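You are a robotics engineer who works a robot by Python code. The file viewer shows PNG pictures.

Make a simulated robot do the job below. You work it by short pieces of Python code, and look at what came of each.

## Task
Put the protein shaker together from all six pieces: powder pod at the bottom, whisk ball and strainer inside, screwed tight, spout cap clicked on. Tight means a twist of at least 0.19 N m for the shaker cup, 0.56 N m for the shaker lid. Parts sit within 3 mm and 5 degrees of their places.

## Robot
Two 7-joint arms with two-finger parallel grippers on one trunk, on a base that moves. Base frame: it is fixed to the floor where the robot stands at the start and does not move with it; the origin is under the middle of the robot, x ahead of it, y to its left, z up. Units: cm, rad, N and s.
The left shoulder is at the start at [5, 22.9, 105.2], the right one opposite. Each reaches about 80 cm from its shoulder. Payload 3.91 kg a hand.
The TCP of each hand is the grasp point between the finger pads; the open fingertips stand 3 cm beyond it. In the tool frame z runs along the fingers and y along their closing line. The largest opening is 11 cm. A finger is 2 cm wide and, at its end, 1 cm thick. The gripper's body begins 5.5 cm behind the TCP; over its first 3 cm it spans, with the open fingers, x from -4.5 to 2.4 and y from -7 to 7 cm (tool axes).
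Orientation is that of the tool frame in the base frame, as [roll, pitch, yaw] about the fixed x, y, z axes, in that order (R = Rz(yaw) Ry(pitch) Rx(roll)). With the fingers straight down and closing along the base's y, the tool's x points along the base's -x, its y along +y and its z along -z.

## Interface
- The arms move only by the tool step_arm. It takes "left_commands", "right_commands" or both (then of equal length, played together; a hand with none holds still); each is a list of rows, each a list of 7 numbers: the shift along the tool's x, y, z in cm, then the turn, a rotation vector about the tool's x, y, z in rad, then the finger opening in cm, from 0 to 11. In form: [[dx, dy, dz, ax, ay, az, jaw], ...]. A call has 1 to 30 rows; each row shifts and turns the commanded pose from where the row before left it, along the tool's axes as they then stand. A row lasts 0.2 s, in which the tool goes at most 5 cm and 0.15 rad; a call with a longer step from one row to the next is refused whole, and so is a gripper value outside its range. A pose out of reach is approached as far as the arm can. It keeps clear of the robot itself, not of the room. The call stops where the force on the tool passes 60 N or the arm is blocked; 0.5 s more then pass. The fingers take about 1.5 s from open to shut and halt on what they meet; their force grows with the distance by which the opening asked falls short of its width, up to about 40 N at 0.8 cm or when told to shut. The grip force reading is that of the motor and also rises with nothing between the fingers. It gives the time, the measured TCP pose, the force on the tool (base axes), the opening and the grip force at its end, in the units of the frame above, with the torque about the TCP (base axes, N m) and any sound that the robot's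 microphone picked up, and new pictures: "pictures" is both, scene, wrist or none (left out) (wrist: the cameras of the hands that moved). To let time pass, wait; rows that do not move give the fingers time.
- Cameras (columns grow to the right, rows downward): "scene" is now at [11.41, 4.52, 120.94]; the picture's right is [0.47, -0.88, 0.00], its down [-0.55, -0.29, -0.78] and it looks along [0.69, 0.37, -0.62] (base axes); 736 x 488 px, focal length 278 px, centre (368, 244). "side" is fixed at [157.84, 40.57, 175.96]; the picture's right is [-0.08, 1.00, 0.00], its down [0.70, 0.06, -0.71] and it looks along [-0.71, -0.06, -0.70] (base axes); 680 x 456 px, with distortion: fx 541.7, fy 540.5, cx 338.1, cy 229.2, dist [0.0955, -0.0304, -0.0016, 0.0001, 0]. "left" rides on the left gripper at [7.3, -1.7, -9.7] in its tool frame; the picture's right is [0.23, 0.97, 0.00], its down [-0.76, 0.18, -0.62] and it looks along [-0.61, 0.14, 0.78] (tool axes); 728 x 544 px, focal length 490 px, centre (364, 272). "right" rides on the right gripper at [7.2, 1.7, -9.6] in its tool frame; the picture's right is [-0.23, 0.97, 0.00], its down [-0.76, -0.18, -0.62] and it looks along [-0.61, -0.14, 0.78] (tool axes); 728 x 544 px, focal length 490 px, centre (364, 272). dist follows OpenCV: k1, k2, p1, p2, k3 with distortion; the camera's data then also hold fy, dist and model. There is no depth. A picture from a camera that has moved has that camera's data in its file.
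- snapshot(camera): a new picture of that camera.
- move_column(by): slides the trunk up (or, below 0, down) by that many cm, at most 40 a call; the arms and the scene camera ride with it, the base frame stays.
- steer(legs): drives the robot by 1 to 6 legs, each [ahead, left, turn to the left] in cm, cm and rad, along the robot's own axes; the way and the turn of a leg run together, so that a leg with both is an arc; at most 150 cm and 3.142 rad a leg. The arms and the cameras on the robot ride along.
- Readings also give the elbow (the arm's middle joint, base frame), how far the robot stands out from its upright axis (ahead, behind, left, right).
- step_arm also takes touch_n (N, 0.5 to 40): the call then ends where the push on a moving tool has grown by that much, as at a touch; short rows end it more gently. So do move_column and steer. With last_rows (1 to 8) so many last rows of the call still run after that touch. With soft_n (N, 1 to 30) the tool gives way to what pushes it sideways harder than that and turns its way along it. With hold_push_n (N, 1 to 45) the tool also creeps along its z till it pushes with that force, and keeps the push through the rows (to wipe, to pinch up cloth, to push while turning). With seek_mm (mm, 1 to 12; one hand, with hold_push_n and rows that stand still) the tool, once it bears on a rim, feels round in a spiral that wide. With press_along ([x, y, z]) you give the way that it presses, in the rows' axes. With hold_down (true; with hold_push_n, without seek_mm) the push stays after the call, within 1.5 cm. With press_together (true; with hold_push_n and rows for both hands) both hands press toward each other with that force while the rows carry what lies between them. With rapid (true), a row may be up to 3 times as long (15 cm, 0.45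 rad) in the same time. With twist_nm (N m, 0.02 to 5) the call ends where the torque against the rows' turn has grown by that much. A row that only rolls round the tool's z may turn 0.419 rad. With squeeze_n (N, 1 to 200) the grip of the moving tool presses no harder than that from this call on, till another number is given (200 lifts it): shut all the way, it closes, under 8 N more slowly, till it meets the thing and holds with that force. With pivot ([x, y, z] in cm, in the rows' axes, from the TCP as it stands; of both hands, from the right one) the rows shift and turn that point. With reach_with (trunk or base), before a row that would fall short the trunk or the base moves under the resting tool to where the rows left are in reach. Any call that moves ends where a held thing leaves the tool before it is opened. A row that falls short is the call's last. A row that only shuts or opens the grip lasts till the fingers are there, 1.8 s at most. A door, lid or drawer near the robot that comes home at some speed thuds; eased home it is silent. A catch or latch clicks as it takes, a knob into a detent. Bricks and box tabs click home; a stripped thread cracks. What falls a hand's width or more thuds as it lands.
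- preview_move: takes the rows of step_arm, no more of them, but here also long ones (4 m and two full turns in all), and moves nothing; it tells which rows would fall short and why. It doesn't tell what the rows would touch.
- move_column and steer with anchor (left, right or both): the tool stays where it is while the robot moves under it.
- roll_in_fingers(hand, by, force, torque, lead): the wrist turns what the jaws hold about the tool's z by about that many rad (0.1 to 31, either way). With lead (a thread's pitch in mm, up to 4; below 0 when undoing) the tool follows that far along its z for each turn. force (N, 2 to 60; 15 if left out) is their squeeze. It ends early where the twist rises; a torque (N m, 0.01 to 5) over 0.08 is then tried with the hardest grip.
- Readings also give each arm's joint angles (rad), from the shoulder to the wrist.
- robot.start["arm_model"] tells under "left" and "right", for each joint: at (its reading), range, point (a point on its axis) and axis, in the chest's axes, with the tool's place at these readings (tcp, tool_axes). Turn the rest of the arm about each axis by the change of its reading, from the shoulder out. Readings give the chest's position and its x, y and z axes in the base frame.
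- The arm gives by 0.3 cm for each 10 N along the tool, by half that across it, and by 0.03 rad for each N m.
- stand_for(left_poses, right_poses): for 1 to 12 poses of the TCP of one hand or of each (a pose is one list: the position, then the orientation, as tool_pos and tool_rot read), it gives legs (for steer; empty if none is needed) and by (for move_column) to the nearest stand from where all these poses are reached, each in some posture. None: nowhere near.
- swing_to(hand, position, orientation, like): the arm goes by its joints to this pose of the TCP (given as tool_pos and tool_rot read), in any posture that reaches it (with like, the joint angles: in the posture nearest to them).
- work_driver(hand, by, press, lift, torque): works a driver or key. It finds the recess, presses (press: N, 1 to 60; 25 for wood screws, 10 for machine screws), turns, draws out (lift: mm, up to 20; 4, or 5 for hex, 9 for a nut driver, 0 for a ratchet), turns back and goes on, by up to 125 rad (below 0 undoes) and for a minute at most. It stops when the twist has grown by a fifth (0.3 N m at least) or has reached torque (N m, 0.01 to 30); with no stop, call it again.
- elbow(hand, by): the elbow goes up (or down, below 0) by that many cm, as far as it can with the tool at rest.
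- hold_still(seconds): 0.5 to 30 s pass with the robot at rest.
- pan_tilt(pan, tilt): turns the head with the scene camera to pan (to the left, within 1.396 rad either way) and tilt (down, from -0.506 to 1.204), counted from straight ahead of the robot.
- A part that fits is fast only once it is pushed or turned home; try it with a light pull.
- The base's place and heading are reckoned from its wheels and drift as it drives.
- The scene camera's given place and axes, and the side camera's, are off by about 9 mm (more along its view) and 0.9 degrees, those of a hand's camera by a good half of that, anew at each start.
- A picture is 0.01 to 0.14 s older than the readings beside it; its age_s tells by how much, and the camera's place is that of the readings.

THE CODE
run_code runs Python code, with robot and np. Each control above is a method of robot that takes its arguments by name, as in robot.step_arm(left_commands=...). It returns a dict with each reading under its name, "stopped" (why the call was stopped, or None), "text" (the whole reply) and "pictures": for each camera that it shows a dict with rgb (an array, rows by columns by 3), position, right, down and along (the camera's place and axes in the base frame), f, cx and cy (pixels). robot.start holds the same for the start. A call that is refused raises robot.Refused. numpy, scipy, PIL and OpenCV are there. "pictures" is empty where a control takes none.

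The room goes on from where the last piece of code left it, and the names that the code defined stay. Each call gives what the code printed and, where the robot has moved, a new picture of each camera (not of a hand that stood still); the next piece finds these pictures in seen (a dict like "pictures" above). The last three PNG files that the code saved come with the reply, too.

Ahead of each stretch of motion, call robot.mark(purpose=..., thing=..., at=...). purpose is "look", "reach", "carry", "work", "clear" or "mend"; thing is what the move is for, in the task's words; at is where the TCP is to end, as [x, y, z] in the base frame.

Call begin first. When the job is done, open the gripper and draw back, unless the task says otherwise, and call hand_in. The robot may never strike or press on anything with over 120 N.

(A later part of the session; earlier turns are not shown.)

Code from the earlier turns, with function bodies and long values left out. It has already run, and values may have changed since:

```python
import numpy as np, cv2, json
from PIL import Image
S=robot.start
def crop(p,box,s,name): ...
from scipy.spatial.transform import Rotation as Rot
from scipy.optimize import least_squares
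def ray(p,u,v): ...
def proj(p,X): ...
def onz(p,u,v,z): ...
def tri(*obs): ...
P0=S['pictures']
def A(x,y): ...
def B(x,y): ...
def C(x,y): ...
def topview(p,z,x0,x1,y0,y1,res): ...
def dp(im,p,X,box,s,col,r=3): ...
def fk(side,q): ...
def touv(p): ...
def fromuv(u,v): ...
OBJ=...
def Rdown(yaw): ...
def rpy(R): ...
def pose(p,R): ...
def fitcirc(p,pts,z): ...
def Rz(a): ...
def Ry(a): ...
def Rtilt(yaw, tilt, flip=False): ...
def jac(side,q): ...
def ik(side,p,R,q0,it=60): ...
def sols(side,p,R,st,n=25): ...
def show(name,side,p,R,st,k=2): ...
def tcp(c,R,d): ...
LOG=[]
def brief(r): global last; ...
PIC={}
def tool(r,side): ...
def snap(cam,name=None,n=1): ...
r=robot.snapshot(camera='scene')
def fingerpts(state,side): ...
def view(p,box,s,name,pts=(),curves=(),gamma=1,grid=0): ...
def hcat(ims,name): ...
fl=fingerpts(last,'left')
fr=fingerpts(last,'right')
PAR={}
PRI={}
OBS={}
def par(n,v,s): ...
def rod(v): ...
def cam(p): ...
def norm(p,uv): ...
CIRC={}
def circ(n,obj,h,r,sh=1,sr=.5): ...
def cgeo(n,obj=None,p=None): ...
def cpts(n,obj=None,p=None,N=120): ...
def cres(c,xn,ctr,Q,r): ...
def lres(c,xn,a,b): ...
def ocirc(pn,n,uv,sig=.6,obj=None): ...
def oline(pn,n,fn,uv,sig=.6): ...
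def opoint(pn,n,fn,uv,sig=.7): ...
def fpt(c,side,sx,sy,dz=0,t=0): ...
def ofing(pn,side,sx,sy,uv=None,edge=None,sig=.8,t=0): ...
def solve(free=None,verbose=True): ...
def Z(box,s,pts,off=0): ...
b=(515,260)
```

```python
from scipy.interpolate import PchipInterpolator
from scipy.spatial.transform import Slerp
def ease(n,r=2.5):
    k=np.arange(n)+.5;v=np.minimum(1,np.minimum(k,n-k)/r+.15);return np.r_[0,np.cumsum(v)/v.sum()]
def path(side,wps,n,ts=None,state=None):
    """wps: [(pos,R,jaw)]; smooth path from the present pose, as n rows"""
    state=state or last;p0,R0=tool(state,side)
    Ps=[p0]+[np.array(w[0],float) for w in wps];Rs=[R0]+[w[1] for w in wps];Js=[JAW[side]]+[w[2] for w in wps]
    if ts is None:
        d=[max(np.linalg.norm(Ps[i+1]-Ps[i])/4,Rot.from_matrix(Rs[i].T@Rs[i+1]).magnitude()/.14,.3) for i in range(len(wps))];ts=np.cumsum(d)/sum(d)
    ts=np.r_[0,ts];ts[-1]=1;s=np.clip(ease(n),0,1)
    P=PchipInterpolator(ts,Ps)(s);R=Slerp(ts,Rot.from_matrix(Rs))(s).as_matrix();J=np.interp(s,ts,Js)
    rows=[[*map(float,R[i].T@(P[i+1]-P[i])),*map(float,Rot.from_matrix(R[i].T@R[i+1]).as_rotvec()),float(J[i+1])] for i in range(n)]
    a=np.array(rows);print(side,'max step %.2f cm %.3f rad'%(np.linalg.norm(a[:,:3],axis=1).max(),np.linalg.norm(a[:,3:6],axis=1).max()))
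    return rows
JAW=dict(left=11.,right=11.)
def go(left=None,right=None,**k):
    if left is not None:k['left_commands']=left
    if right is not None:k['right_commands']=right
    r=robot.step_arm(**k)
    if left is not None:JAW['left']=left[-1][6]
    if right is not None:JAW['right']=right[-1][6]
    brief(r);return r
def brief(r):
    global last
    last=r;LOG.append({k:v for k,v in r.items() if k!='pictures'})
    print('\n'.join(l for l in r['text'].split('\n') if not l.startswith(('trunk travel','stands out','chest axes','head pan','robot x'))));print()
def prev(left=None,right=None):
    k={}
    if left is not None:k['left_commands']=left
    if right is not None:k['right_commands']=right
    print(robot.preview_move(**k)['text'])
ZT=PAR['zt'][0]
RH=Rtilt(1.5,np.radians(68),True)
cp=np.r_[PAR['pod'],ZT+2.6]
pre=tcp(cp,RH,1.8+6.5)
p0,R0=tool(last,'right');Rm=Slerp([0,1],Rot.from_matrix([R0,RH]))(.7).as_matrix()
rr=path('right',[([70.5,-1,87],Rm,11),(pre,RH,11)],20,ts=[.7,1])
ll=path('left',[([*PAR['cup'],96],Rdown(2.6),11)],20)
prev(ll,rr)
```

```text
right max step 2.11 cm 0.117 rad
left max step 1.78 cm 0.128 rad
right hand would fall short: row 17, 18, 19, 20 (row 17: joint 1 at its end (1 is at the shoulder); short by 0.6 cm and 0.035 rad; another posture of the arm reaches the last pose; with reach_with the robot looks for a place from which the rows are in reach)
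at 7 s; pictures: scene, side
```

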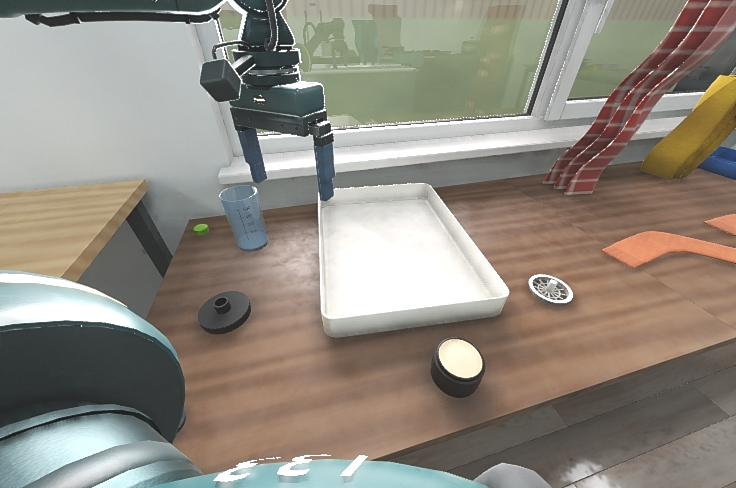

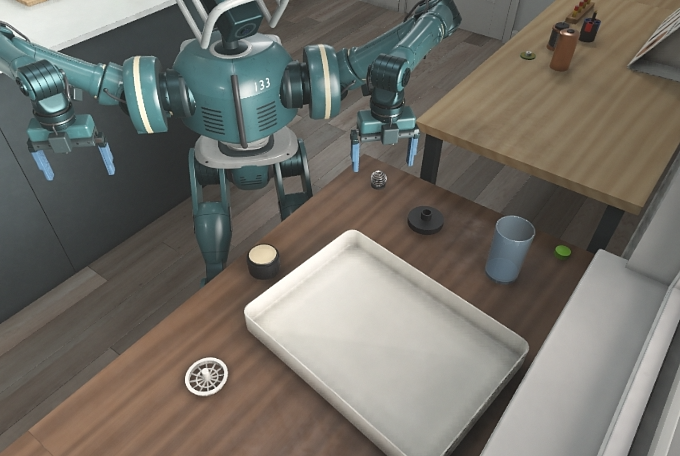

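```python
def chest(state=None):
    state=state or last;return np.array(state['chest position'],float),np.array(state['chest axes']).T
def ikb(side,p,R,q0):
    c,Q=chest();q,pts=ik(side,Q.T@(np.array(p)-c),Q.T@R,q0,150)
    return (q,pts@Q.T+c) if q is not None else (None,None)
def jpath(side,q1,n=10):
    c,Q=chest();q0=np.array(last[side+'_joint angles'])
    for s in np.linspace(0,1,n+1):
        p,R,pts=fk(side,q0+(q1-q0)*s);print('%.1f'%s,(Q@p+c).round(1),'z',(Q@R)[:,2].round(2),'elb',(Q@pts[3]+c).round(0))
qr,pts=ikb('right',pre,RH,[.5,.8,-1.1,2,-1.5,0,-.8]);print(qr,pre);jpath('right',qr)
print(ikb('right',tcp(cp,RH,1.8),RH,qr))
ql,pts=ikb('left',[*PAR['cup'],96],Rdown(2.6),[1.9,1.1,-1.6,.9,-1.4,1.6,-.9]);print(ql);jpath('left',ql)
def longrows(side,wps,state=None):
    p,R=tool(state or last,side);rows=[]
    for w in wps:
        rows.append([*map(float,R.T@(np.array(w[0])-p)),*map(float,Rot.from_matrix(R.T@w[1]).as_rotvec()),float(w[2])]);p,R=np.array(w[0],float),w[1]
    return rows
prev(longrows('left',[([*PAR['cup'],96],Rdown(2.6),11),([*PAR['cup'],88.5],Rdown(2.6),11),([*PAR['cup'],98],Rdown(2.6),9),([*PAR['pod'],98],Rdown(4.6),9),([*PAR['pod'],93],Rdown(4.6),9),([*PAR['pod'],93],Rdown(2.6),9),([*PAR['pod'],93],Rdown(0),9)]))
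```

```text
[ 0.808  1.054 -1.382  2.218 -1.895  0.235 -0.279] [70.578  8.243 80.799]
0.0 [ 71.  -21.  104.3] z [ 0.  0. -1.] elb [ 51. -43. 120.]
0.1 [ 73.5 -21.  100.9] z [ 0.05  0.13 -0.99] elb [ 51. -45. 117.]
0.2 [ 75.7 -20.3  97.4] z [ 0.11  0.24 -0.96] elb [ 52. -46. 114.]
0.3 [ 77.5 -18.8  93.9] z [ 0.15  0.35 -0.93] elb [ 53. -46. 111.]
0.4 [ 78.8 -16.5  90.5] z [ 0.19  0.45 -0.88] elb [ 54. -46. 107.]
0.5 [ 79.5 -13.4  87.5] z [ 0.21  0.54 -0.82] elb [ 55. -46. 104.]
0.6 [79.5 -9.6 85. ] z [ 0.22  0.63 -0.75] elb [ 57. -45. 102.]
0.7 [78.6 -5.2 83. ] z [ 0.22  0.71 -0.67] elb [ 58. -44.  99.]
0.8 [76.9 -0.6 81.6] z [ 0.19  0.79 -0.58] elb [ 60. -42.  97.]
0.9 [74.2  4.  80.9] z [ 0.14  0.87 -0.48] elb [ 62. -40.  95.]
1.0 [70.6  8.2 80.8] z [ 0.06  0.93 -0.37] elb [ 64. -38.  94.]
(array([ 0.722,  0.812, -1.31 ,  2.082, -2.175,  0.327, -0.078]), array([[ 43.27 , -10.218, 105.21 ],
       [ 44.928, -16.441, 105.21 ],
       [ 50.751, -21.867, 100.401],
       [ 65.269, -32.908,  88.475],
       [ 67.749, -23.597,  86.67 ],
       [ 69.73 ,  -3.322,  85.495],
       [ 70.094,   1.763,  83.429]]))
[ 1.861  1.057 -1.721  0.811 -1.539  1.744 -1.056]
0.0 [ 63.2  42.8 105.5] z [ 0.  0. -1.] elb [ 35.  53. 123.]
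0.1 [ 61.7  51.  107.3] z [ 0.11 -0.02 -0.99] elb [ 30.  54. 121.]
0.2 [ 59.   58.2 107.1] z [ 0.19 -0.05 -0.98] elb [ 27.  55. 118.]
0.3 [ 56.5  63.9 104.8] z [ 0.25 -0.1  -0.96] elb [ 25.  56. 115.]
0.4 [ 55.1  67.7 100.9] z [ 0.28 -0.16 -0.95] elb [ 24.  57. 111.]
0.5 [55.3 69.8 96.6] z [ 0.28 -0.22 -0.93] elb [ 26.  58. 107.]
0.6 [57.1 70.7 92.8] z [ 0.26 -0.27 -0.93] elb [ 28.  58. 105.]
0.7 [59.8 70.9 90.3] z [ 0.2  -0.28 -0.94] elb [ 32.  59. 104.]
0.8 [62.7 71.  89.8] z [ 0.13 -0.24 -0.96] elb [ 36.  59. 104.]
0.9 [65.3 71.8 91.6] z [ 0.06 -0.15 -0.99] elb [ 39.  58. 106.]
1.0 [67.  73.4 96. ] z [-0. -0. -1.] elb [ 42.  57. 110.]
left hand would fall short: row 4, 5, 6, 7 (row 4: joint 1, 2 at its end (1 is at the shoulder); short by 8.4 cm and 0.279 rad; another posture of the arm reaches the last pose; with reach_with the robot looks for a place from which the rows are in reach)
at 7 s; pictures: scene, side
```

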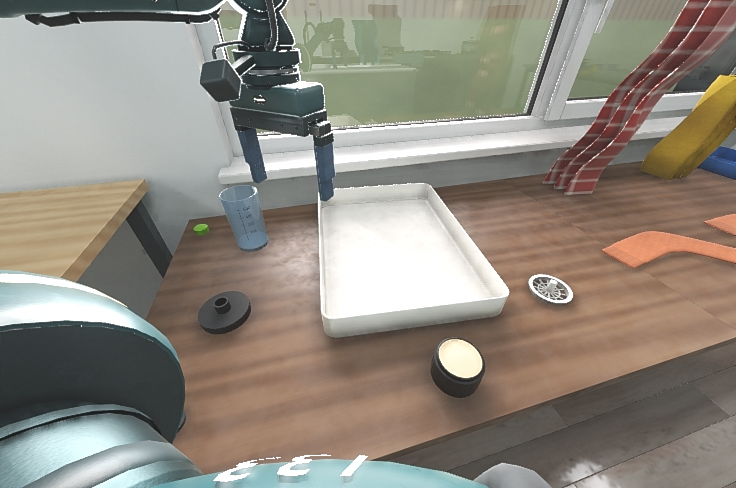

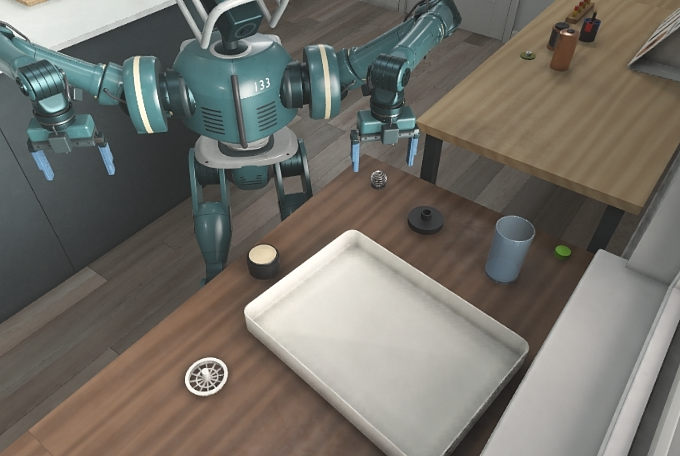

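```python
pre=tcp(cp,RH,1.8+7)+[0,0,4]
qr,pts=ikb('right',pre,RH,[.7,1,-1.3,2.2,-1.8,0.3,-.3]);print(qr,pre);jpath('right',qr,5)
pl=np.array([66.5,72,104])
ql,pts=ikb('left',pl,Rdown(2.6),[2.2,1.1,-2.0,.8,-1.4,1.7,-.9]);print(ql);jpath('left',ql)
print(ikb('left',[*PAR['cup'],88.7],Rdown(2.6),ql)[0])
print(ikb('left',[*PAR['pod'],97],Rdown(4.6),[2.0,.3,-1.8,1.9,-1.3,1.4,2.7]))
```

```text
[ 0.774  1.089 -1.215  2.306 -1.865  0.354 -0.225] [70.545  7.781 84.986]
0.0 [ 71.  -21.  104.3] z [ 0.  0. -1.] elb [ 51. -43. 120.]
0.2 [ 75.1 -20.1  97.9] z [ 0.1   0.23 -0.97] elb [ 52. -45. 114.]
0.4 [ 77.8 -16.2  91.9] z [ 0.18  0.43 -0.89] elb [ 54. -46. 108.]
0.6 [78.3 -9.4 87.3] z [ 0.22  0.61 -0.76] elb [ 56. -45. 102.]
0.8 [76.1 -0.8 84.9] z [ 0.18  0.79 -0.59] elb [ 60. -43.  98.]
1.0 [70.5  7.8 85. ] z [ 0.07  0.92 -0.37] elb [ 63. -39.  94.]
[ 2.156  0.974 -2.024  0.758 -1.384  1.831 -1.067]
0.0 [ 63.2  42.8 105.5] z [ 0.  0. -1.] elb [ 35.  53. 123.]
0.1 [ 61.1  51.3 107.4] z [ 0.1  -0.04 -0.99] elb [ 30.  54. 121.]
0.2 [ 58.1  58.5 106.9] z [ 0.19 -0.1  -0.98] elb [ 26.  55. 118.]
0.3 [ 55.6  63.7 104.1] z [ 0.25 -0.18 -0.95] elb [ 24.  56. 114.]
0.4 [54.8 66.7 99.9] z [ 0.29 -0.26 -0.92] elb [ 24.  57. 109.]
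0.5 [56.  68.1 95.8] z [ 0.28 -0.34 -0.9 ] elb [ 26.  58. 106.]
0.6 [58.6 68.2 92.8] z [ 0.24 -0.39 -0.89] elb [ 30.  59. 104.]
0.7 [61.9 68.1 91.7] z [ 0.18 -0.39 -0.9 ] elb [ 34.  59. 104.]
0.8 [64.8 68.4 93. ] z [ 0.1  -0.32 -0.94] elb [ 38.  59. 106.]
0.9 [66.6 69.8 97. ] z [ 0.04 -0.19 -0.98] elb [ 41.  58. 110.]
1.0 [ 66.5  72.  104. ] z [ 0.  0. -1.] elb [ 42.  56. 115.]
[ 1.877  1.078 -2.048  0.885 -1.33   1.504 -1.037]
(array([ 2.023,  0.324, -1.728,  1.792, -1.154,  1.476,  2.611]), array([[ 34.793,  21.593, 105.21 ],
       [ 33.135,  27.816, 105.21 ],
       [ 40.03 ,  32.724, 109.06 ],
       [ 57.29 ,  42.551, 118.035],
       [ 62.875,  34.489, 117.932],
       [ 71.119,  15.926, 116.001],
       [ 71.118,  15.927, 110.501]]))
at 7 s; pictures: none, as the robot has not moved
```

```python
c_,Q_=chest();q0=np.array(last['left_joint angles']);res=[]
for pl in ([64,60,101],[65,64,100],[66,68,99],[63,55,103],[66.5,71,98]):
  for tl in (0,.2,.35):
    for q1 in (1.0,1.4,1.8,2.2):
        R=Rtilt(1.0,tl)@Rz(-1.2)
        q,pts=ikb('left',pl,R,[q1,1.25,-q1+.2,1.3,-1.5,1.6,-1.3])
        if q is None:continue
        Pp=np.array([Q_@fk('left',q0+(q-q0)*s)[0]+c_ for s in np.linspace(0,1,21)])
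        res.append((min(Pp[0,2],Pp[-1,2])-Pp[:,2].min(),pl,tl,q.round(2),np.linalg.norm(np.diff(Pp,axis=0),axis=1).sum()/np.linalg.norm(Pp[-1]-Pp[0])))
res.sort(key=lambda a:a[0])
for a in res[:30]:print(a)
```

```text
(np.float64(0.8123415431884666), [66.5, 71, 98], 0.35, array([ 1.3 ,  1.25, -0.85,  1.4 , -2.01,  1.76, -1.2 ]), np.float64(1.4133568870208866))
(np.float64(0.8598723317963106), [66, 68, 99], 0.35, array([ 1.29,  1.27, -0.83,  1.52, -1.97,  1.81, -1.11]), np.float64(1.4683229377566394))
(np.float64(0.9237018605277001), [65, 64, 100], 0.35, array([ 1.26,  1.29, -0.78,  1.68, -1.93,  1.88, -0.99]), np.float64(1.5695473225364507))
(np.float64(1.1559404499668062), [64, 60, 101], 0.35, array([ 1.26,  1.3 , -0.74,  1.82, -1.88,  1.96, -0.86]), np.float64(1.7594031691220045))
(np.float64(1.2460672243688293), [65, 64, 100], 0.2, array([ 1.33,  1.24, -0.81,  1.55, -1.86,  1.98, -1.03]), np.float64(1.655326788642097))
(np.float64(1.3094125089909028), [66, 68, 99], 0.2, array([ 1.35,  1.2 , -0.85,  1.37, -1.93,  1.92, -1.17]), np.float64(1.5551746120594554))
(np.float64(1.3347774684620077), [66.5, 71, 98], 0.2, array([ 1.37,  1.17, -0.86,  1.23, -1.98,  1.88, -1.28]), np.float64(1.5036848462833212))
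(np.float64(1.4716627966159592), [64, 60, 101], 0.2, array([ 1.38,  1.27, -0.87,  1.7 , -1.76,  2.01, -0.88]), np.float64(1.8540499528930359))
(np.float64(1.6960058655725447), [66.5, 71, 98], 0.35, array([ 1.57,  1.3 , -1.22,  1.4 , -1.89,  1.67, -1.17]), np.float64(1.4403395354000903))
(np.float64(1.702356014322575), [65, 64, 100], 0.35, array([ 1.59,  1.35, -1.19,  1.68, -1.83,  1.79, -0.95]), np.float64(1.6370584112748936))
(np.float64(1.7189654347416763), [66, 68, 99], 0.35, array([ 1.58,  1.32, -1.21,  1.52, -1.87,  1.72, -1.08]), np.float64(1.5097663294841175))
(np.float64(1.8823770892138185), [64, 60, 101], 0.35, array([ 1.6 ,  1.36, -1.15,  1.82, -1.79,  1.86, -0.83]), np.float64(1.8508208815491174))
(np.float64(2.005279011679079), [65, 64, 100], 0.2, array([ 1.61,  1.29, -1.19,  1.55, -1.74,  1.88, -1.01]), np.float64(1.6928096139197135))
(np.float64(2.0563798256666956), [64, 60, 101], 0.2, array([ 1.62,  1.31, -1.17,  1.7 , -1.69,  1.93, -0.87]), np.float64(1.9036060168904805))
(np.float64(2.1409843790828234), [66, 68, 99], 0.2, array([ 1.61,  1.25, -1.21,  1.37, -1.8 ,  1.82, -1.14]), np.float64(1.5713979915887346))
(np.float64(2.275398357647944), [66.5, 71, 98], 0.2, array([ 1.6 ,  1.22, -1.22,  1.23, -1.83,  1.78, -1.25]), np.float64(1.5074639201795623))
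(np.float64(2.406142920269076), [63, 55, 103], 0.35, array([ 1.51,  1.3 , -0.96,  1.95, -1.75,  2.01, -0.68]), np.float64(2.390352259332363))
(np.float64(2.4991229116879197), [65, 64, 100], 0, array([ 1.6 ,  1.2 , -1.16,  1.35, -1.66,  2.01, -1.07]), np.float64(1.7899599722685746))
(np.float64(2.578594780545586), [64, 60, 101], 0, array([ 1.69,  1.25, -1.25,  1.52, -1.55,  2.01, -0.92]), np.float64(2.002613781522113))
(np.float64(2.578628440334654), [64, 60, 101], 0, array([ 1.69,  1.25, -1.25,  1.52, -1.55,  2.01, -0.92]), np.float64(2.002614877731343))
(np.float64(2.6010090602185016), [65, 64, 100], 0, array([ 1.63,  1.21, -1.19,  1.35, -1.65,  2.  , -1.07]), np.float64(1.7920289134543599))
(np.float64(2.6033573503635523), [66, 68, 99], 0, array([ 1.54,  1.13, -1.05,  1.14, -1.8 ,  2.01, -1.24]), np.float64(1.6899583949026757))
(np.float64(2.6036093158043485), [66.5, 71, 98], 0, array([ 1.48,  1.06, -0.92,  0.97, -1.96,  2.01, -1.39]), np.float64(1.6631132262639277))
(np.float64(2.685944331917483), [63, 55, 103], 0.35, array([ 1.64,  1.32, -1.11,  1.95, -1.72,  1.97, -0.67]), np.float64(2.438447268247383))
(np.float64(2.740650596149692), [63, 55, 103], 0.2, array([ 1.67,  1.29, -1.15,  1.83, -1.61,  2.01, -0.7 ]), np.float64(2.4924981762833482))
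(np.float64(2.740726664300098), [63, 55, 103], 0.2, array([ 1.67,  1.29, -1.15,  1.83, -1.61,  2.01, -0.7 ]), np.float64(2.4924968991467886))
(np.float64(2.85946730404207), [65, 64, 100], 0.35, array([ 1.94,  1.36, -1.61,  1.68, -1.76,  1.71, -0.94]), np.float64(1.720805157103402))
(np.float64(2.903027739294572), [64, 60, 101], 0.35, array([ 1.96,  1.37, -1.58,  1.82, -1.73,  1.78, -0.82]), np.float64(1.9641996379924753))
(np.float64(2.973082638639724), [66, 68, 99], 0.35, array([ 1.91,  1.33, -1.62,  1.52, -1.78,  1.64, -1.05]), np.float64(1.5703625136639514))
(np.float64(3.039615636700418), [66.5, 71, 98], 0.35, array([ 1.88,  1.31, -1.63,  1.4 , -1.79,  1.59, -1.14]), np.float64(1.4879039556226041))
at 7 s; pictures: none, as the robot has not moved
```

```python
def L(a):return [float(x) for x in a]
robot.mark(purpose='reach',thing='powder pod',at=L(tcp(cp,RH,1.8)))
r=robot.swing_to(hand='right',position=L(pre),orientation=L(rpy(RH)),like=L(qr));brief(r)
for c in ('scene','right','side'):snap(c,c+'2',2)
```

```text
clock: 9.8
left_tool_pos: [63.22, 42.74, 105.64]
left_tool_rot: [3.141, 0.0, -2.88]
left_contact_force: [-0.5, -0.4, 0.6]
left_wrist_torque: [0.03, 0.01, 0.0]
left_gripper_width: 11.0
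left_gripper_force: 0.1
left_joint angles: [-0.346, 2.224, 0.667, 1.902, -0.923, 1.569, -2.48]
left_elbow: [34.88, 53.05, 123.41]
right_tool_pos: [70.49, 7.88, 84.92]
right_tool_rot: [3.139, -1.186, 1.5]
right_contact_force: [-0.1, 0.1, -0.5]
right_wrist_torque: [0.01, -0.04, 0.03]
right_gripper_width: 10.99
right_gripper_force: 0.0
right_joint angles: [0.73, 1.079, -1.171, 2.307, -1.873, 0.372, -0.232]
right_elbow: [62.8, -39.08, 93.62]
chest position: [34.14, 4.41, 105.36]
stops so far: 1
at 10 s; pictures: scene, right, side
```

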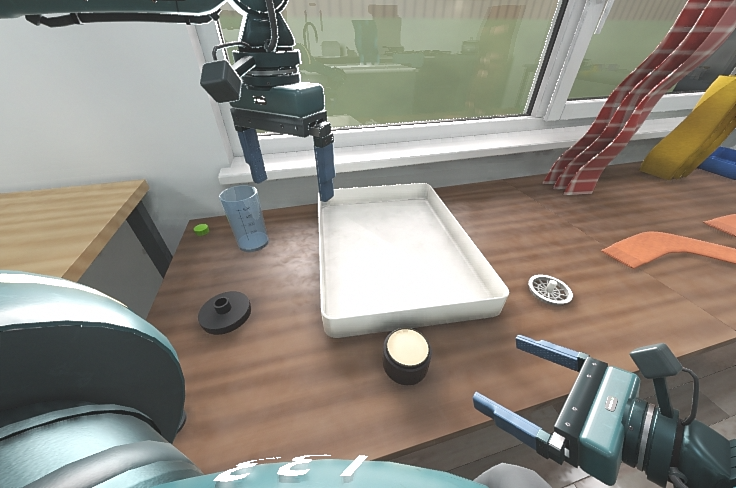

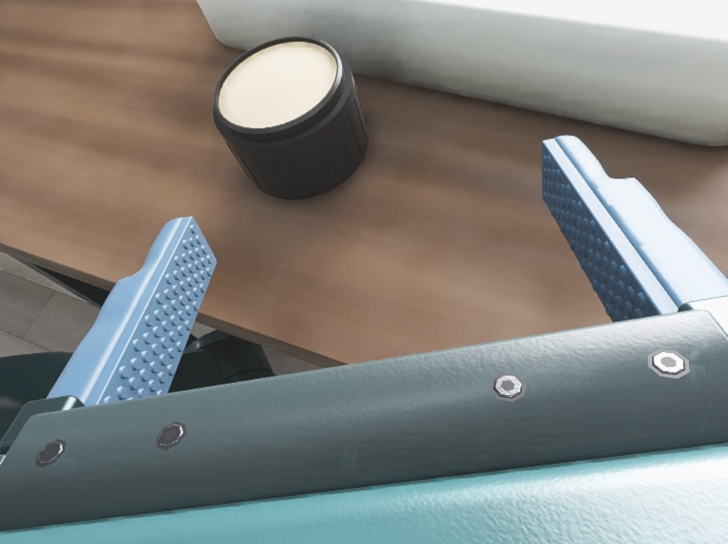

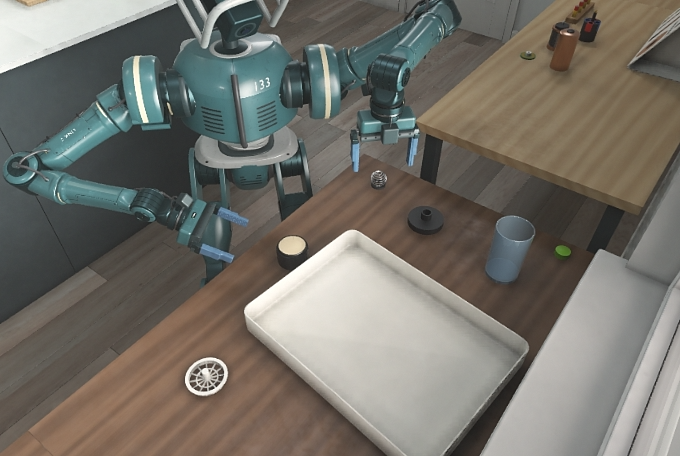

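```python
from scipy.ndimage import map_coordinates,gaussian_filter
def edges(pn,n,obj=None,ang=None,rad=3,pol=0,minG=4,N=72,chan=None,mask=None):
    """edge points near the projected circle; ang=(a0,a1) deg from the side facing the camera; pol +1: brighter outside"""
    c=cam(pn);ctr,Q,r=cgeo(n,obj,c);d=Q.T@(c['position']-ctr);a0=np.arctan2(d[1],d[0])
    aa=np.linspace(-180,180,N,endpoint=False)
    if ang is not None:
        ang=np.array(ang).reshape(-1,2);aa=aa[np.any([(aa-lo)%360<=hi-lo for lo,hi in ang],0)]
    a=a0+np.radians(aa);e=lambda a:np.outer(np.cos(a),Q[:,0])+np.outer(np.sin(a),Q[:,1])
    uv=proj(c,ctr+r*e(a));t=proj(c,ctr+r*e(a+.01))-uv;nn=np.c_[t[:,1],-t[:,0]];nn/=np.linalg.norm(nn,axis=1)[:,None]
    nn*=np.sign(((proj(c,ctr+1.02*r*e(a))-uv)*nn).sum(1))[:,None]
    g=gaussian_filter(c['rgb'].astype(float)@np.array(chan if chan is not None else [1/3]*3),.6);s=np.arange(-rad,rad+.01,.1);out=[]
    for q,m in zip(uv,nn):
        if not(3<q[0]<g.shape[1]-4 and 3<q[1]<g.shape[0]-4) or (mask and not mask(*q)):continue
        f=lambda s:map_coordinates(g,[q[1]+m[1]*s,q[0]+m[0]*s],order=1)
        gr=gaussian_filter(f(s+.5)-f(s-.5),3);gr=np.abs(gr) if pol==0 else gr*pol;i=gr.argmax()
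        if gr[i]>minG and 2<i<len(s)-3:out.append(q+m*s[i])
    return np.array(out)
def auto(pn,n,obj=None,sig=.4,**k):
    e=edges(pn,n,obj,**k)
    if len(e)>2:ocirc(pn,n,e,sig,obj)
    return len(e)
def look(pn,box,s,name,circs=(),gamma=.8,obs=True,pts=()):
    c=cam(pn);im=view(c,box,s,None,pts,[cpts(*(n if isinstance(n,tuple) else (n,None)),c) for n in circs],gamma)
    if obs:
        for k,o in OBS.items():
            if k[0]==pn:
                for u,v in o[2].reshape(-1,2):cv2.circle(im,(int((u+.5-box[0])*s),int((v+.5-box[1])*s)),2,(0,255,0),-1)
    if name:Image.fromarray(im).save(name)
    return im
print(onz(cam('right2'),278,84,ZT+5.07),onz(cam('scene2'),407,347,ZT+5.07),onz(cam('side2'),292,245,ZT+5.07))
par('pod2',onz(cam('right2'),278,84,ZT+5.07)[:2],3)
pc=[(n,'pod2') for n in('pod_pow','pod_sh','pod_bot')]
look('right2',(195,20,385,210),6,'a.png',pc,.6)
look('scene2',(370,315,570,425),7,'b.png',pc,pts=[fingerpts(last,'right')])
look('side2',(200,195,330,280),10,'c.png',pc,pts=[fingerpts(last,'right')])
```

```text
[67.559 22.814 80.16 ] [66.919 22.967 80.16 ] [67.65  22.545 80.16 ]
at 10 s; pictures: a.png, b.png, c.png
```

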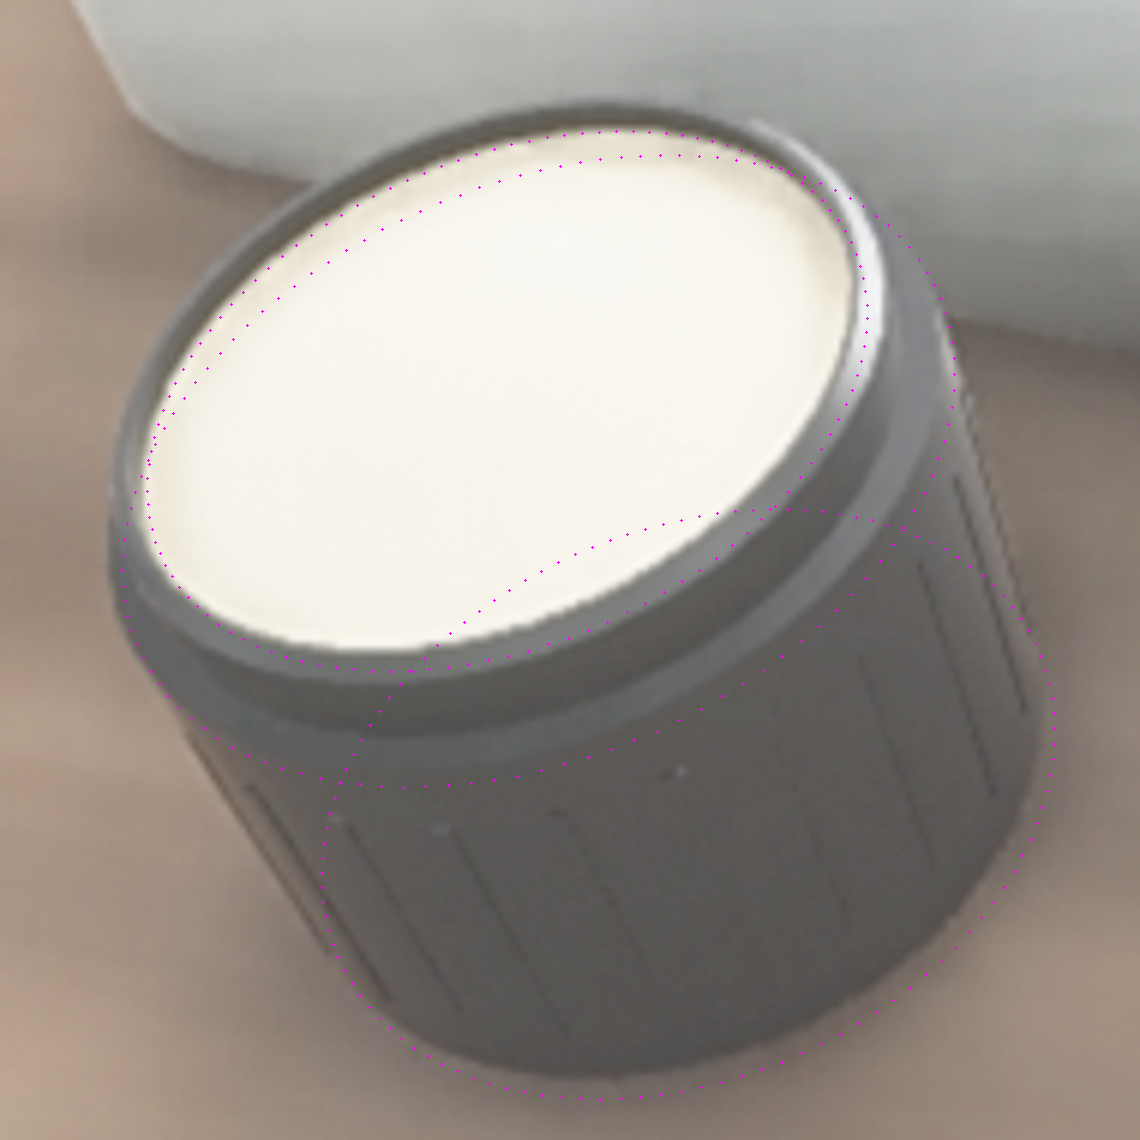

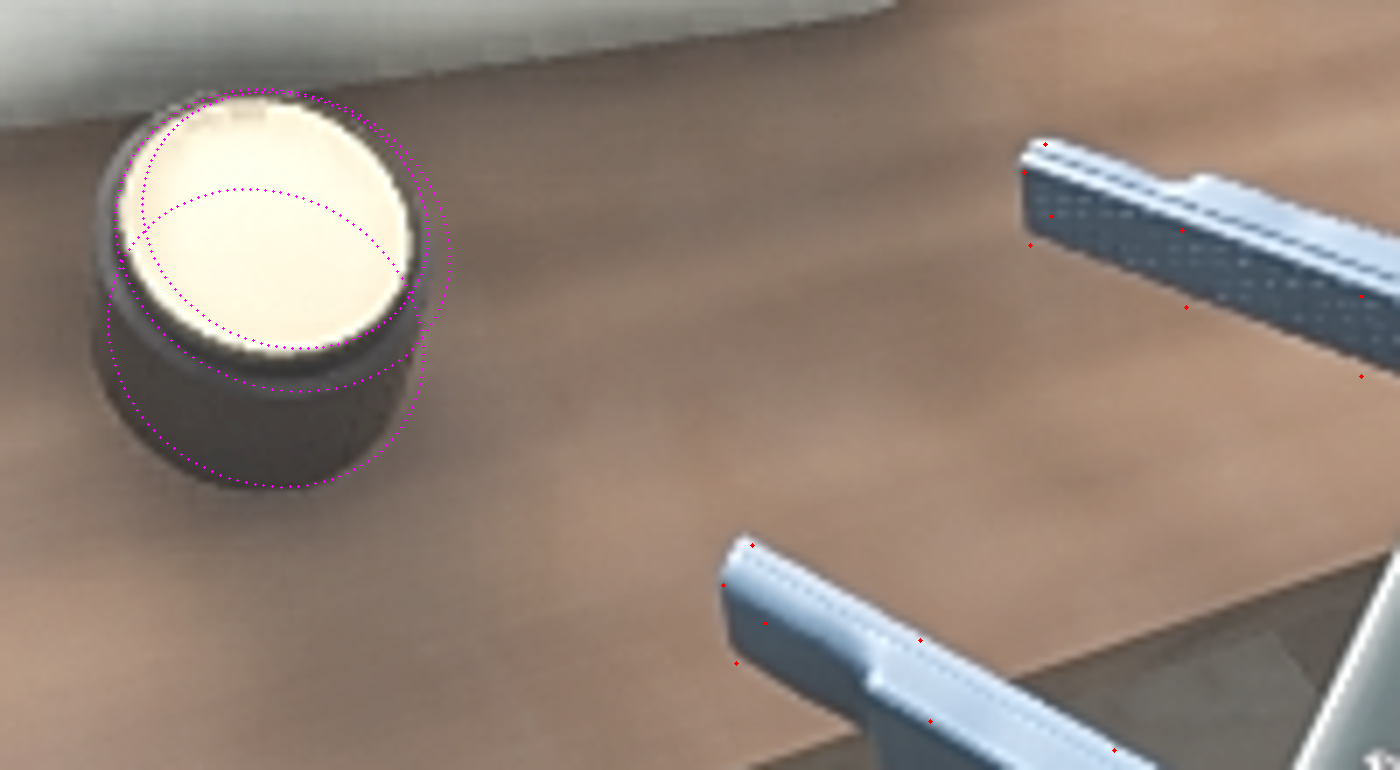

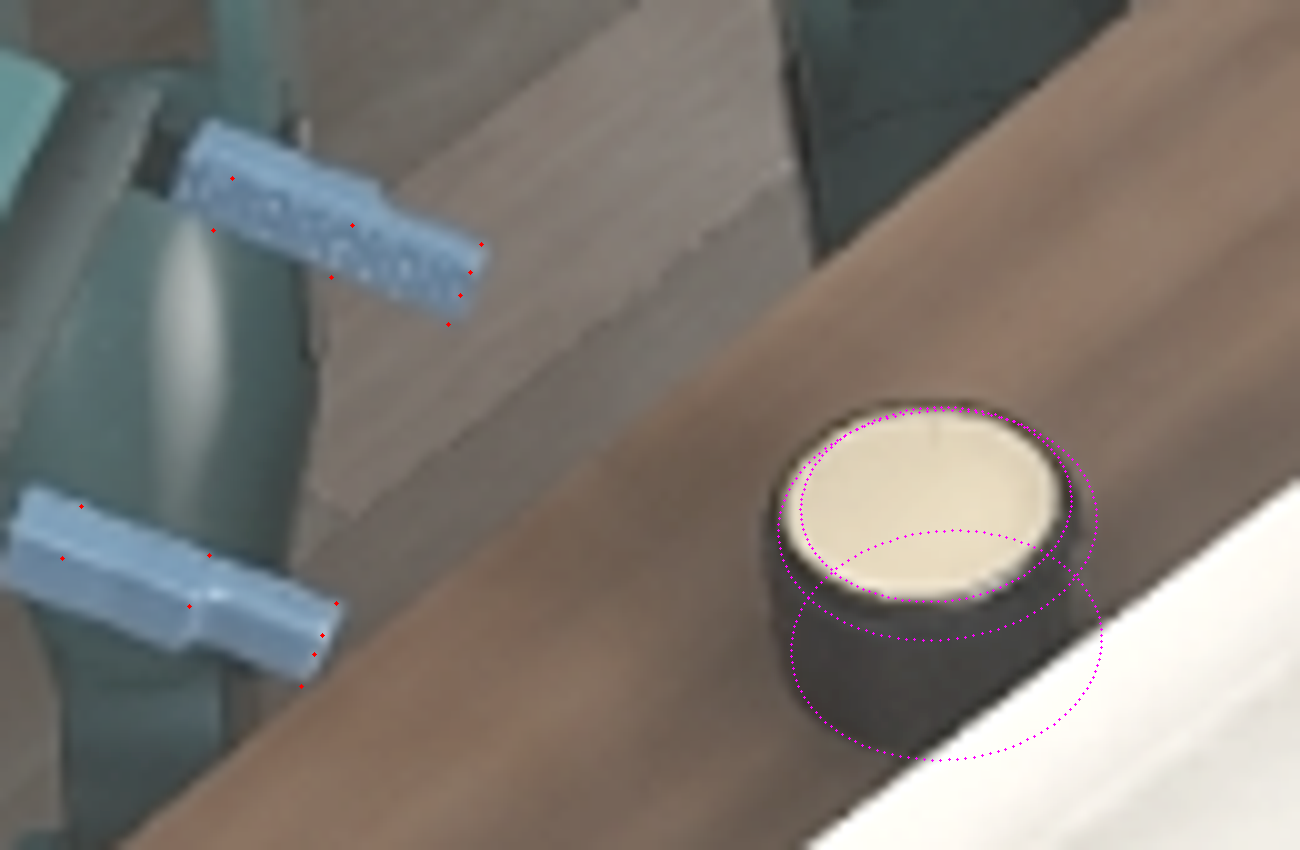

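```python
def ocirc(pn,n,uv,sig=.6,obj=None,bias=False):
    xn=norm(PIC[pn],uv);w=min(1,np.sqrt(8/len(xn)))/sig
    def f(c):
        r=cres(c,xn,*cgeo(n,obj,c));return r-.8*r.mean() if bias else r
    OBS[(pn,n)]=(f,w,np.array(uv))
def auto(pn,n,obj=None,sig=.4,bias=False,**k):
    e=edges(pn,n,obj,**k)
    if len(e)>2:ocirc(pn,n,e,sig,obj,bias)
    return len(e)
def jit(pn,s=.03,a=.0012):PIC[pn]['jit']='j_'+pn;par('j_'+pn,[0]*6,np.array([s,s,s,a,a,a]))
circ('pod_neck','pod',5.07,3.5)
b=(195,20)
ocirc('right2','pod_pow',Z(b,6,[(142,500),(240,620),(380,651),(600,586),(780,455),(853,290),(780,168),(610,127),(400,182),(220,325)]),obj='pod2')
ocirc('right2','pod_neck',Z(b,6,[(112,490),(380,684),(600,626),(800,482),(886,300),(800,142),(610,99),(400,148),(200,300)]),obj='pod2')
ocirc('right2','pod_sh',Z(b,6,[(109,585),(400,774),(600,735),(800,618),(920,465)]),obj='pod2',sig=1)
ocirc('right2','pod_bot',Z(b,6,[(450,1047),(590,1079),(750,1047),(900,960),(1010,830)]),obj='pod2')
b=(370,315)
ocirc('scene2','pod_pow',Z(b,7,[(117,205),(245,97),(413,240),(285,353)]),obj='pod2',bias=True)
ofing('scene2','right',1,1,Z(b,7,(1021,165)),sig=.6);ofing('scene2','right',-1,1,Z(b,7,(1025,231)),Z(b,7,(1395,374)),sig=.6)
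ofing('scene2','right',1,-1,Z(b,7,(744,535)),Z(b,7,(1150,765)),sig=.6)
b=(200,195)
ofing('side2','right',1,1,Z(b,10,(345,610)),sig=.7);ofing('side2','right',-1,-1,Z(b,10,(460,322)),sig=.7)
solve(['pod2','pod_neck','pod_pow','pod_sh','pod_bot','zt','cam_right','cam_scene','cam_side','pod'],False)
for pn,o in (('scene1','pod'),('side1','pod'),('scene0','pod'),('scene2','pod2'),('side2','pod2')):print(auto(pn,'pod_pow',o,bias=True,pol=-1,sig=.3))
auto('right2','pod_pow','pod2',pol=-1,ang=(-160,100));auto('right2','pod_bot','pod2',pol=1,ang=(-65,65),minG=2)
auto('scene2','pod_bot','pod2',pol=1,ang=(-65,65),minG=2);auto('scene1','pod_bot','pod',pol=1,ang=(-65,65),minG=2)
for pn in ('scene0','scene1','side1'):print(auto(pn,'str_out',bias=True,pol=-1,sig=.3,rad=2.5))
solve()
```

```text
72
72
72
72
53
72
72
72
cost 141.46736875662205
cam_scene [ 1.194  1.055 -0.333  0.017  0.001  0.004] +- [0.117 0.088 0.102 0.002 0.002 0.001]
cam_side [ 0.14   0.111  0.227  0.004  0.006 -0.004] +- [0.452 0.473 0.344 0.004 0.003 0.002]
cam_left [-0.355  0.381  0.614 -0.006 -0.002  0.004] +- [0.032 0.047 0.048 0.002 0.002 0.001]
cam_right [ 0.271 -0.192 -1.062 -0.008 -0.011  0.   ] +- [0.046 0.061 0.059 0.003 0.003 0.002]
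drift0 [-0.488 -0.077 -0.002] +- [0.127 0.16  0.002]
fing [0.96  2.963] +- [0.009 0.051]
zt [75.171] +- [0.076]
ball [36.1 42.7] +- [3. 3.]
lid [51.145 55.765] +- [0.081 0.116]
cap [59.838 89.225] +- [0.162 0.213]
cup [67.098 73.568] +- [0.108 0.147]
pod [71.151 15.818] +- [0.043 0.055]
strainer [101.763   9.857] +- [0.105 0.097]
pod_pow [4.977 3.204] +- [0.044 0.013]
pod_sh [4.304 3.873] +- [0.059 0.031]
pod_bot [-0.     3.857] +- [0.01  0.026]
cup_top [14.783  4.237] +- [0.114 0.055]
cup_fl [0.832 3.8  ] +- [0.129 0.046]
cup_bot [0.    3.841] +- [0.01  0.153]
lid_top [1.611 4.709] +- [0.096 0.035]
lid_bot [0.    4.781] +- [0.01  0.063]
spout [3.539 1.405] +- [0.145 0.065]
cap_top [1.408 1.88 ] +- [0.161 0.067]
cap_bot [-0.     1.904] +- [0.01  0.189]
str_out [1.035 4.212] +- [0.09  0.062]
str_in [1.  3.5] +- [1.  0.5]
knob [2.853 0.723] +- [0.124 0.054]
pod2 [67.308 22.896] +- [0.035 0.053]
pod_neck [4.975 3.523] +- [0.045 0.019]
big: [(('right1', 'eright1-1'), 1.3), (('right1', 'fright-1-1'), 0.9), (('right1', 'eright-1-1'), 1.7), (('right1', 'fright11'), 1.4), (('right1', 'eright11'), 1.0), (('right1', 'fright-11'), 1.6), (('right1', 'eright-11'), 1.9), (('scene1', 'fleft1-1'), 1.4), (('side1', 'fleft-11'), 0.9), (('scene0', 'lid_bot'), 1.0), (('scene2', 'fright-11'), 1.2), (('scene2', 'eright-11'), 1.6), (('scene2', 'fright1-1'), 0.9), (('scene2', 'eright1-1'), 0.9), (('side2', 'fright11'), 0.9), (('side2', 'fright-1-1'), 1.0), (('side2', 'pod_pow'), 0.9)]
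at 10 s; pictures: none, as the robot has not moved
```

```python
for pn in ('left0','left1','right0','right1','right2'):
    p=PIC[pn];t,R=tool(p['state'],p['cam']);print(pn,R.T@(p['position']-t),R.T@p['right'],R.T@p['along'])
for pn in ('scene1','scene2'):print(PIC[pn]['position'],PIC[pn]['along'])
g=lambda n:cv2.cvtColor(PIC[n]['rgb'],cv2.COLOR_RGB2GRAY).astype(np.float32)
print(cv2.phaseCorrelate(g('scene1')[180:320,190:600],g('scene2')[180:320,190:600]),cv2.phaseCorrelate(g('side1')[280:450,150:540],g('side2')[280:450,150:540]))
for side in ('left','right'):
  for s_ in [S]+LOG:
    c,Q=chest(s_);p,R,_=fk(side,s_[side+'_joint angles']);t,Rt=tool(s_,side);print(side,Q@p+c-t,Rot.from_matrix(Q@R@Rt.T).as_rotvec())
_cam=cam
for c in ('scene','side','left','right'):par('foc_'+c,0,.01)
def cam(p):
    c=_cam(p);c['along']=c['along']/(1+PAR['foc_'+c['cam']][0]);return c
solve(verbose=('cam','foc','zt','pod','fing','cup'))
```

```text
left0 [ 7.494 -1.645 -9.771] [ 0.225  0.974 -0.   ] [-0.608  0.141  0.781]
left1 [ 7.366 -1.677 -9.581] [0.227 0.974 0.   ] [-0.606  0.141  0.783]
right0 [ 7.217  1.63  -9.711] [-0.226  0.974 -0.003] [-0.605 -0.138  0.784]
right1 [ 7.197  1.52  -9.673] [-0.227  0.974  0.001] [-0.607 -0.142  0.782]
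right2 [ 7.368  1.887 -9.802] [-0.227  0.974  0.   ] [-0.606 -0.142  0.782]
[ 44.15  11.68 120.94] [ 0.573  0.534 -0.622]
[ 44.15  11.67 121.01] [ 0.573  0.534 -0.622]
((-0.14906668497027908, 0.33746240979029096), 0.9781285678285631) ((-0.0009825856573684177, 0.0021496404640117817), 0.9962996624310811)
left [-0.158 -0.044  0.018] [-0.    -0.    -0.002]
left [-0.05   0.02  -0.082] [-0. -0. -0.]
left [-0.094  0.041  0.015] [ 0.    -0.001 -0.001]
right [-0.19   0.09  -0.052] [0.001 0.001 0.002]
right [-0.024 -0.036  0.008] [-0.001 -0.001  0.002]
right [-0.098 -0.014  0.147] [ 0.002 -0.001  0.001]
cost 140.7121199726082
cam_scene [ 1.228  1.074 -0.504  0.018  0.     0.003] +- [0.122 0.092 0.182 0.002 0.002 0.001]
cam_side [ 0.28   0.181  0.261  0.004  0.005 -0.004] +- [0.482 0.48  0.9   0.004 0.004 0.002]
cam_left [-0.366  0.377  0.62  -0.007 -0.002  0.004] +- [0.036 0.049 0.051 0.002 0.002 0.001]
cam_right [ 0.274 -0.188 -1.065 -0.008 -0.011  0.   ] +- [0.046 0.071 0.061 0.004 0.003 0.002]
fing [0.961 2.958] +- [0.009 0.053]
zt [75.189] +- [0.08]
cup [67.085 73.554] +- [0.108 0.169]
pod [71.156 15.811] +- [0.043 0.056]
pod_pow [4.977 3.206] +- [0.045 0.013]
pod_sh [4.305 3.875] +- [0.06  0.032]
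pod_bot [-0.     3.858] +- [0.01  0.026]
cup_top [14.795  4.236] +- [0.116 0.055]
cup_fl [0.864 3.802] +- [0.131 0.047]
cup_bot [0.    3.814] +- [0.01  0.155]
pod2 [67.311 22.888] +- [0.035 0.054]
pod_neck [4.976 3.525] +- [0.046 0.019]
foc_scene [0.003] +- [0.003]
foc_side [-0.] +- [0.007]
foc_left [-0.001] +- [0.002]
foc_right [-0.001] +- [0.003]
big: [(('right1', 'eright1-1'), 1.5), (('right1', 'fright-1-1'), 0.9), (('right1', 'eright-1-1'), 1.9), (('right1', 'fright11'), 1.2), (('right1', 'fright-11'), 1.5), (('right1', 'eright-11'), 1.7), (('scene1', 'fleft1-1'), 1.4), (('side1', 'fleft-11'), 0.9), (('scene0', 'lid_bot'), 1.0), (('scene2', 'fright-11'), 1.2), (('scene2', 'eright-11'), 1.4), (('scene2', 'fright1-1'), 0.8), (('side2', 'fright11'), 0.9), (('side2', 'fright-1-1'), 1.0), (('side2', 'pod_pow'), 0.9)]
at 10 s; pictures: none, as the robot has not moved
```

```python
cam=_cam
for c in ('scene','side','left','right'):PAR.pop('foc_'+c)
MOUNT={}
for side,sg in (('left',1),('right',-1)):
    r_=np.array([.2265*sg,.974,0]);a_=np.array([-.6065,.141*sg,.7825]);r_/=np.linalg.norm(r_);a_-=r_*(a_@r_);a_/=np.linalg.norm(a_)
    MOUNT[side]=(np.array([7.3,-1.7*sg,-9.7]),np.c_[r_,np.cross(a_,r_),a_])
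CH=[np.array([34.24,4.39,105.22])]
def tool_raw(r,side):return np.array(r[side+'_tool_pos'],float),Rot.from_euler('xyz',r[side+'_tool_rot']).as_matrix()
def tool(r,side):
    if 'bt_'+side not in r:
        t,R=tool_raw(r,side);c,Q=chest(r)
        c=np.where(np.abs(c-CH[0])<.3,[.1,.1,.4]*c+[.9,.9,.6]*CH[0],c)
        p,Rf,_=fk(side,r[side+'_joint angles'])
        r['bt_'+side]=(.35*t+.65*(Q@p+c),Rot.from_matrix([R,Q@Rf]).mean().as_matrix())
    return r['bt_'+side]
def fixcam(p):
    if p['cam'] in MOUNT:
        t,R=tool(p['state'],p['cam']);m,M=MOUNT[p['cam']]
        t=.75*t+.25*(p['position']-R@m);p['state']['bt_'+p['cam']]=(t,R)
        M=R@M;p.update(position=t+R@m,right=M[:,0],down=M[:,1],along=M[:,2])
for pn,p in PIC.items():p['state']=dict(p['state']);fixcam(p)
_snap=snap
def snap(c,name=None,n=2):
    p=_snap(c,name,n);fixcam(p);return p
for pn in ('left0','right2','scene0','scene1','scene2'):jit(pn,.06,.001)
for k in list(OBS):
    if k[0].startswith('scene') and k[1][0] in 'fe':o=OBS[k];OBS[k]=(o[0],o[1]*.6,o[2])
solve(verbose=('cam','zt','pod','fing','cup','j_'))
c=cam('scene2')
print('tray front bottom',[touv(onz(cam('right2'),*q,PAR['zt'][0])) for q in((230,46),(450,94),(700,143))],touv(PAR['pod2']))
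print('tray front top',[touv(onz(c,*q,80.7)) for q in((335,319),(420,308),(500,298))])
```

```text
cost 91.76474645991976
cam_scene [ 1.006  1.165 -0.065  0.016  0.003  0.004] +- [0.151 0.15  0.126 0.003 0.003 0.002]
cam_side [ 0.305  0.239  1.522  0.006  0.004 -0.005] +- [0.457 0.48  0.373 0.004 0.004 0.002]
cam_left [-0.314  0.294  0.69  -0.002 -0.003  0.004] +- [0.039 0.048 0.046 0.002 0.003 0.002]
cam_right [ 0.057 -0.001 -0.964 -0.001 -0.006  0.004] +- [0.046 0.056 0.049 0.003 0.003 0.002]
fing [0.959 3.004] +- [0.009 0.048]
zt [75.309] +- [0.098]
cup [66.865 73.159] +- [0.118 0.157]
pod [70.837 16.018] +- [0.072 0.08 ]
pod_pow [4.914 3.176] +- [0.046 0.015]
pod_sh [4.238 3.831] +- [0.06  0.032]
pod_bot [-0.001  3.813] +- [0.01  0.027]
cup_top [14.658  4.197] +- [0.119 0.054]
cup_fl [0.887 3.755] +- [0.13  0.047]
cup_bot [0.    3.786] +- [0.01  0.158]
pod2 [67.182 22.706] +- [0.052 0.067]
pod_neck [4.914 3.495] +- [0.047 0.021]
j_left0 [ 0.016 -0.01   0.016  0.    -0.    -0.   ] +- [0.058 0.057 0.054 0.001 0.001 0.001]
j_right2 [ 0.018 -0.052 -0.051  0.     0.    -0.   ] +- [0.05  0.059 0.058 0.001 0.001 0.001]
j_scene0 [-0.018  0.01  -0.005  0.     0.001  0.001] +- [0.058 0.057 0.057 0.001 0.001 0.001]
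j_scene1 [-0.059  0.101  0.004  0.001  0.     0.   ] +- [0.06  0.074 0.055 0.001 0.001 0.001]
j_scene2 [ 0.092 -0.137 -0.004 -0.001 -0.001 -0.001] +- [0.07  0.082 0.057 0.001 0.001 0.001]
big: [(('right1', 'eright1-1'), 0.9), (('right1', 'eright-1-1'), 1.5), (('right1', 'fright-11'), 1.0), (('right1', 'eright-11'), 1.4), (('scene0', 'lid_bot'), 0.9), (('side2', 'fright11'), 1.6), (('side2', 'fright-1-1'), 1.6)]
tray front bottom [array([35.837, 18.903]), array([53.394, 16.751]), array([66.391, 15.501])] [46.298 11.081]
tray front top [array([35.995, 18.888]), array([51.117, 17.275]), array([66.439, 15.561])]
at 10 s; pictures: none, as the robot has not moved
```

```python
ZT=75.25
cp=np.array([67.2,22.72,ZT+2.65])
robot.mark(purpose='reach',thing='powder pod',at=L(tcp(cp,RH,1.8)))
rr=path('right',[(tcp(cp,RH,7)+[0,0,.5],RH,11),(tcp(cp,RH,1.8),RH,10)],9)
r=go(right=rr)
for c in ('scene','right'):snap(c,c+'3')
pc=[(n,'pod2') for n in('pod_pow','pod_sh','pod_bot')]
look('right3',(100,0,640,400),2.5,'a.png',pc)
```

```text
right max step 2.22 cm 0.001 rad
clock: 12.1
left_tool_pos: [63.21, 42.75, 105.59]
left_tool_rot: [3.141, 0.0, -2.88]
left_contact_force: [0.7, 0.3, 1.1]
left_wrist_torque: [0.04, 0.02, -0.04]
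left_gripper_width: 11.0
left_gripper_force: 0.1
left_joint angles: [-0.346, 2.224, 0.668, 1.901, -0.922, 1.573, -2.48]
left_elbow: [34.69, 52.83, 123.19]
right_tool_pos: [67.06, 20.95, 78.57]
right_tool_rot: [3.139, -1.186, 1.502]
right_contact_force: [0.4, 0.1, 0.0]
right_wrist_torque: [0.01, 0.02, -0.01]
right_gripper_width: 10.11
right_gripper_force: 0.0
right_joint angles: [0.546, 0.536, -1.173, 2.063, -2.473, 0.557, 0.051]
right_elbow: [62.87, -26.47, 81.97]
right joints allow a turn about the tool's z of: [2.443, -3.665]
chest position: [34.38, 4.31, 105.25]
stops so far: 1
at 12 s; pictures: scene, right, side, a.png
```

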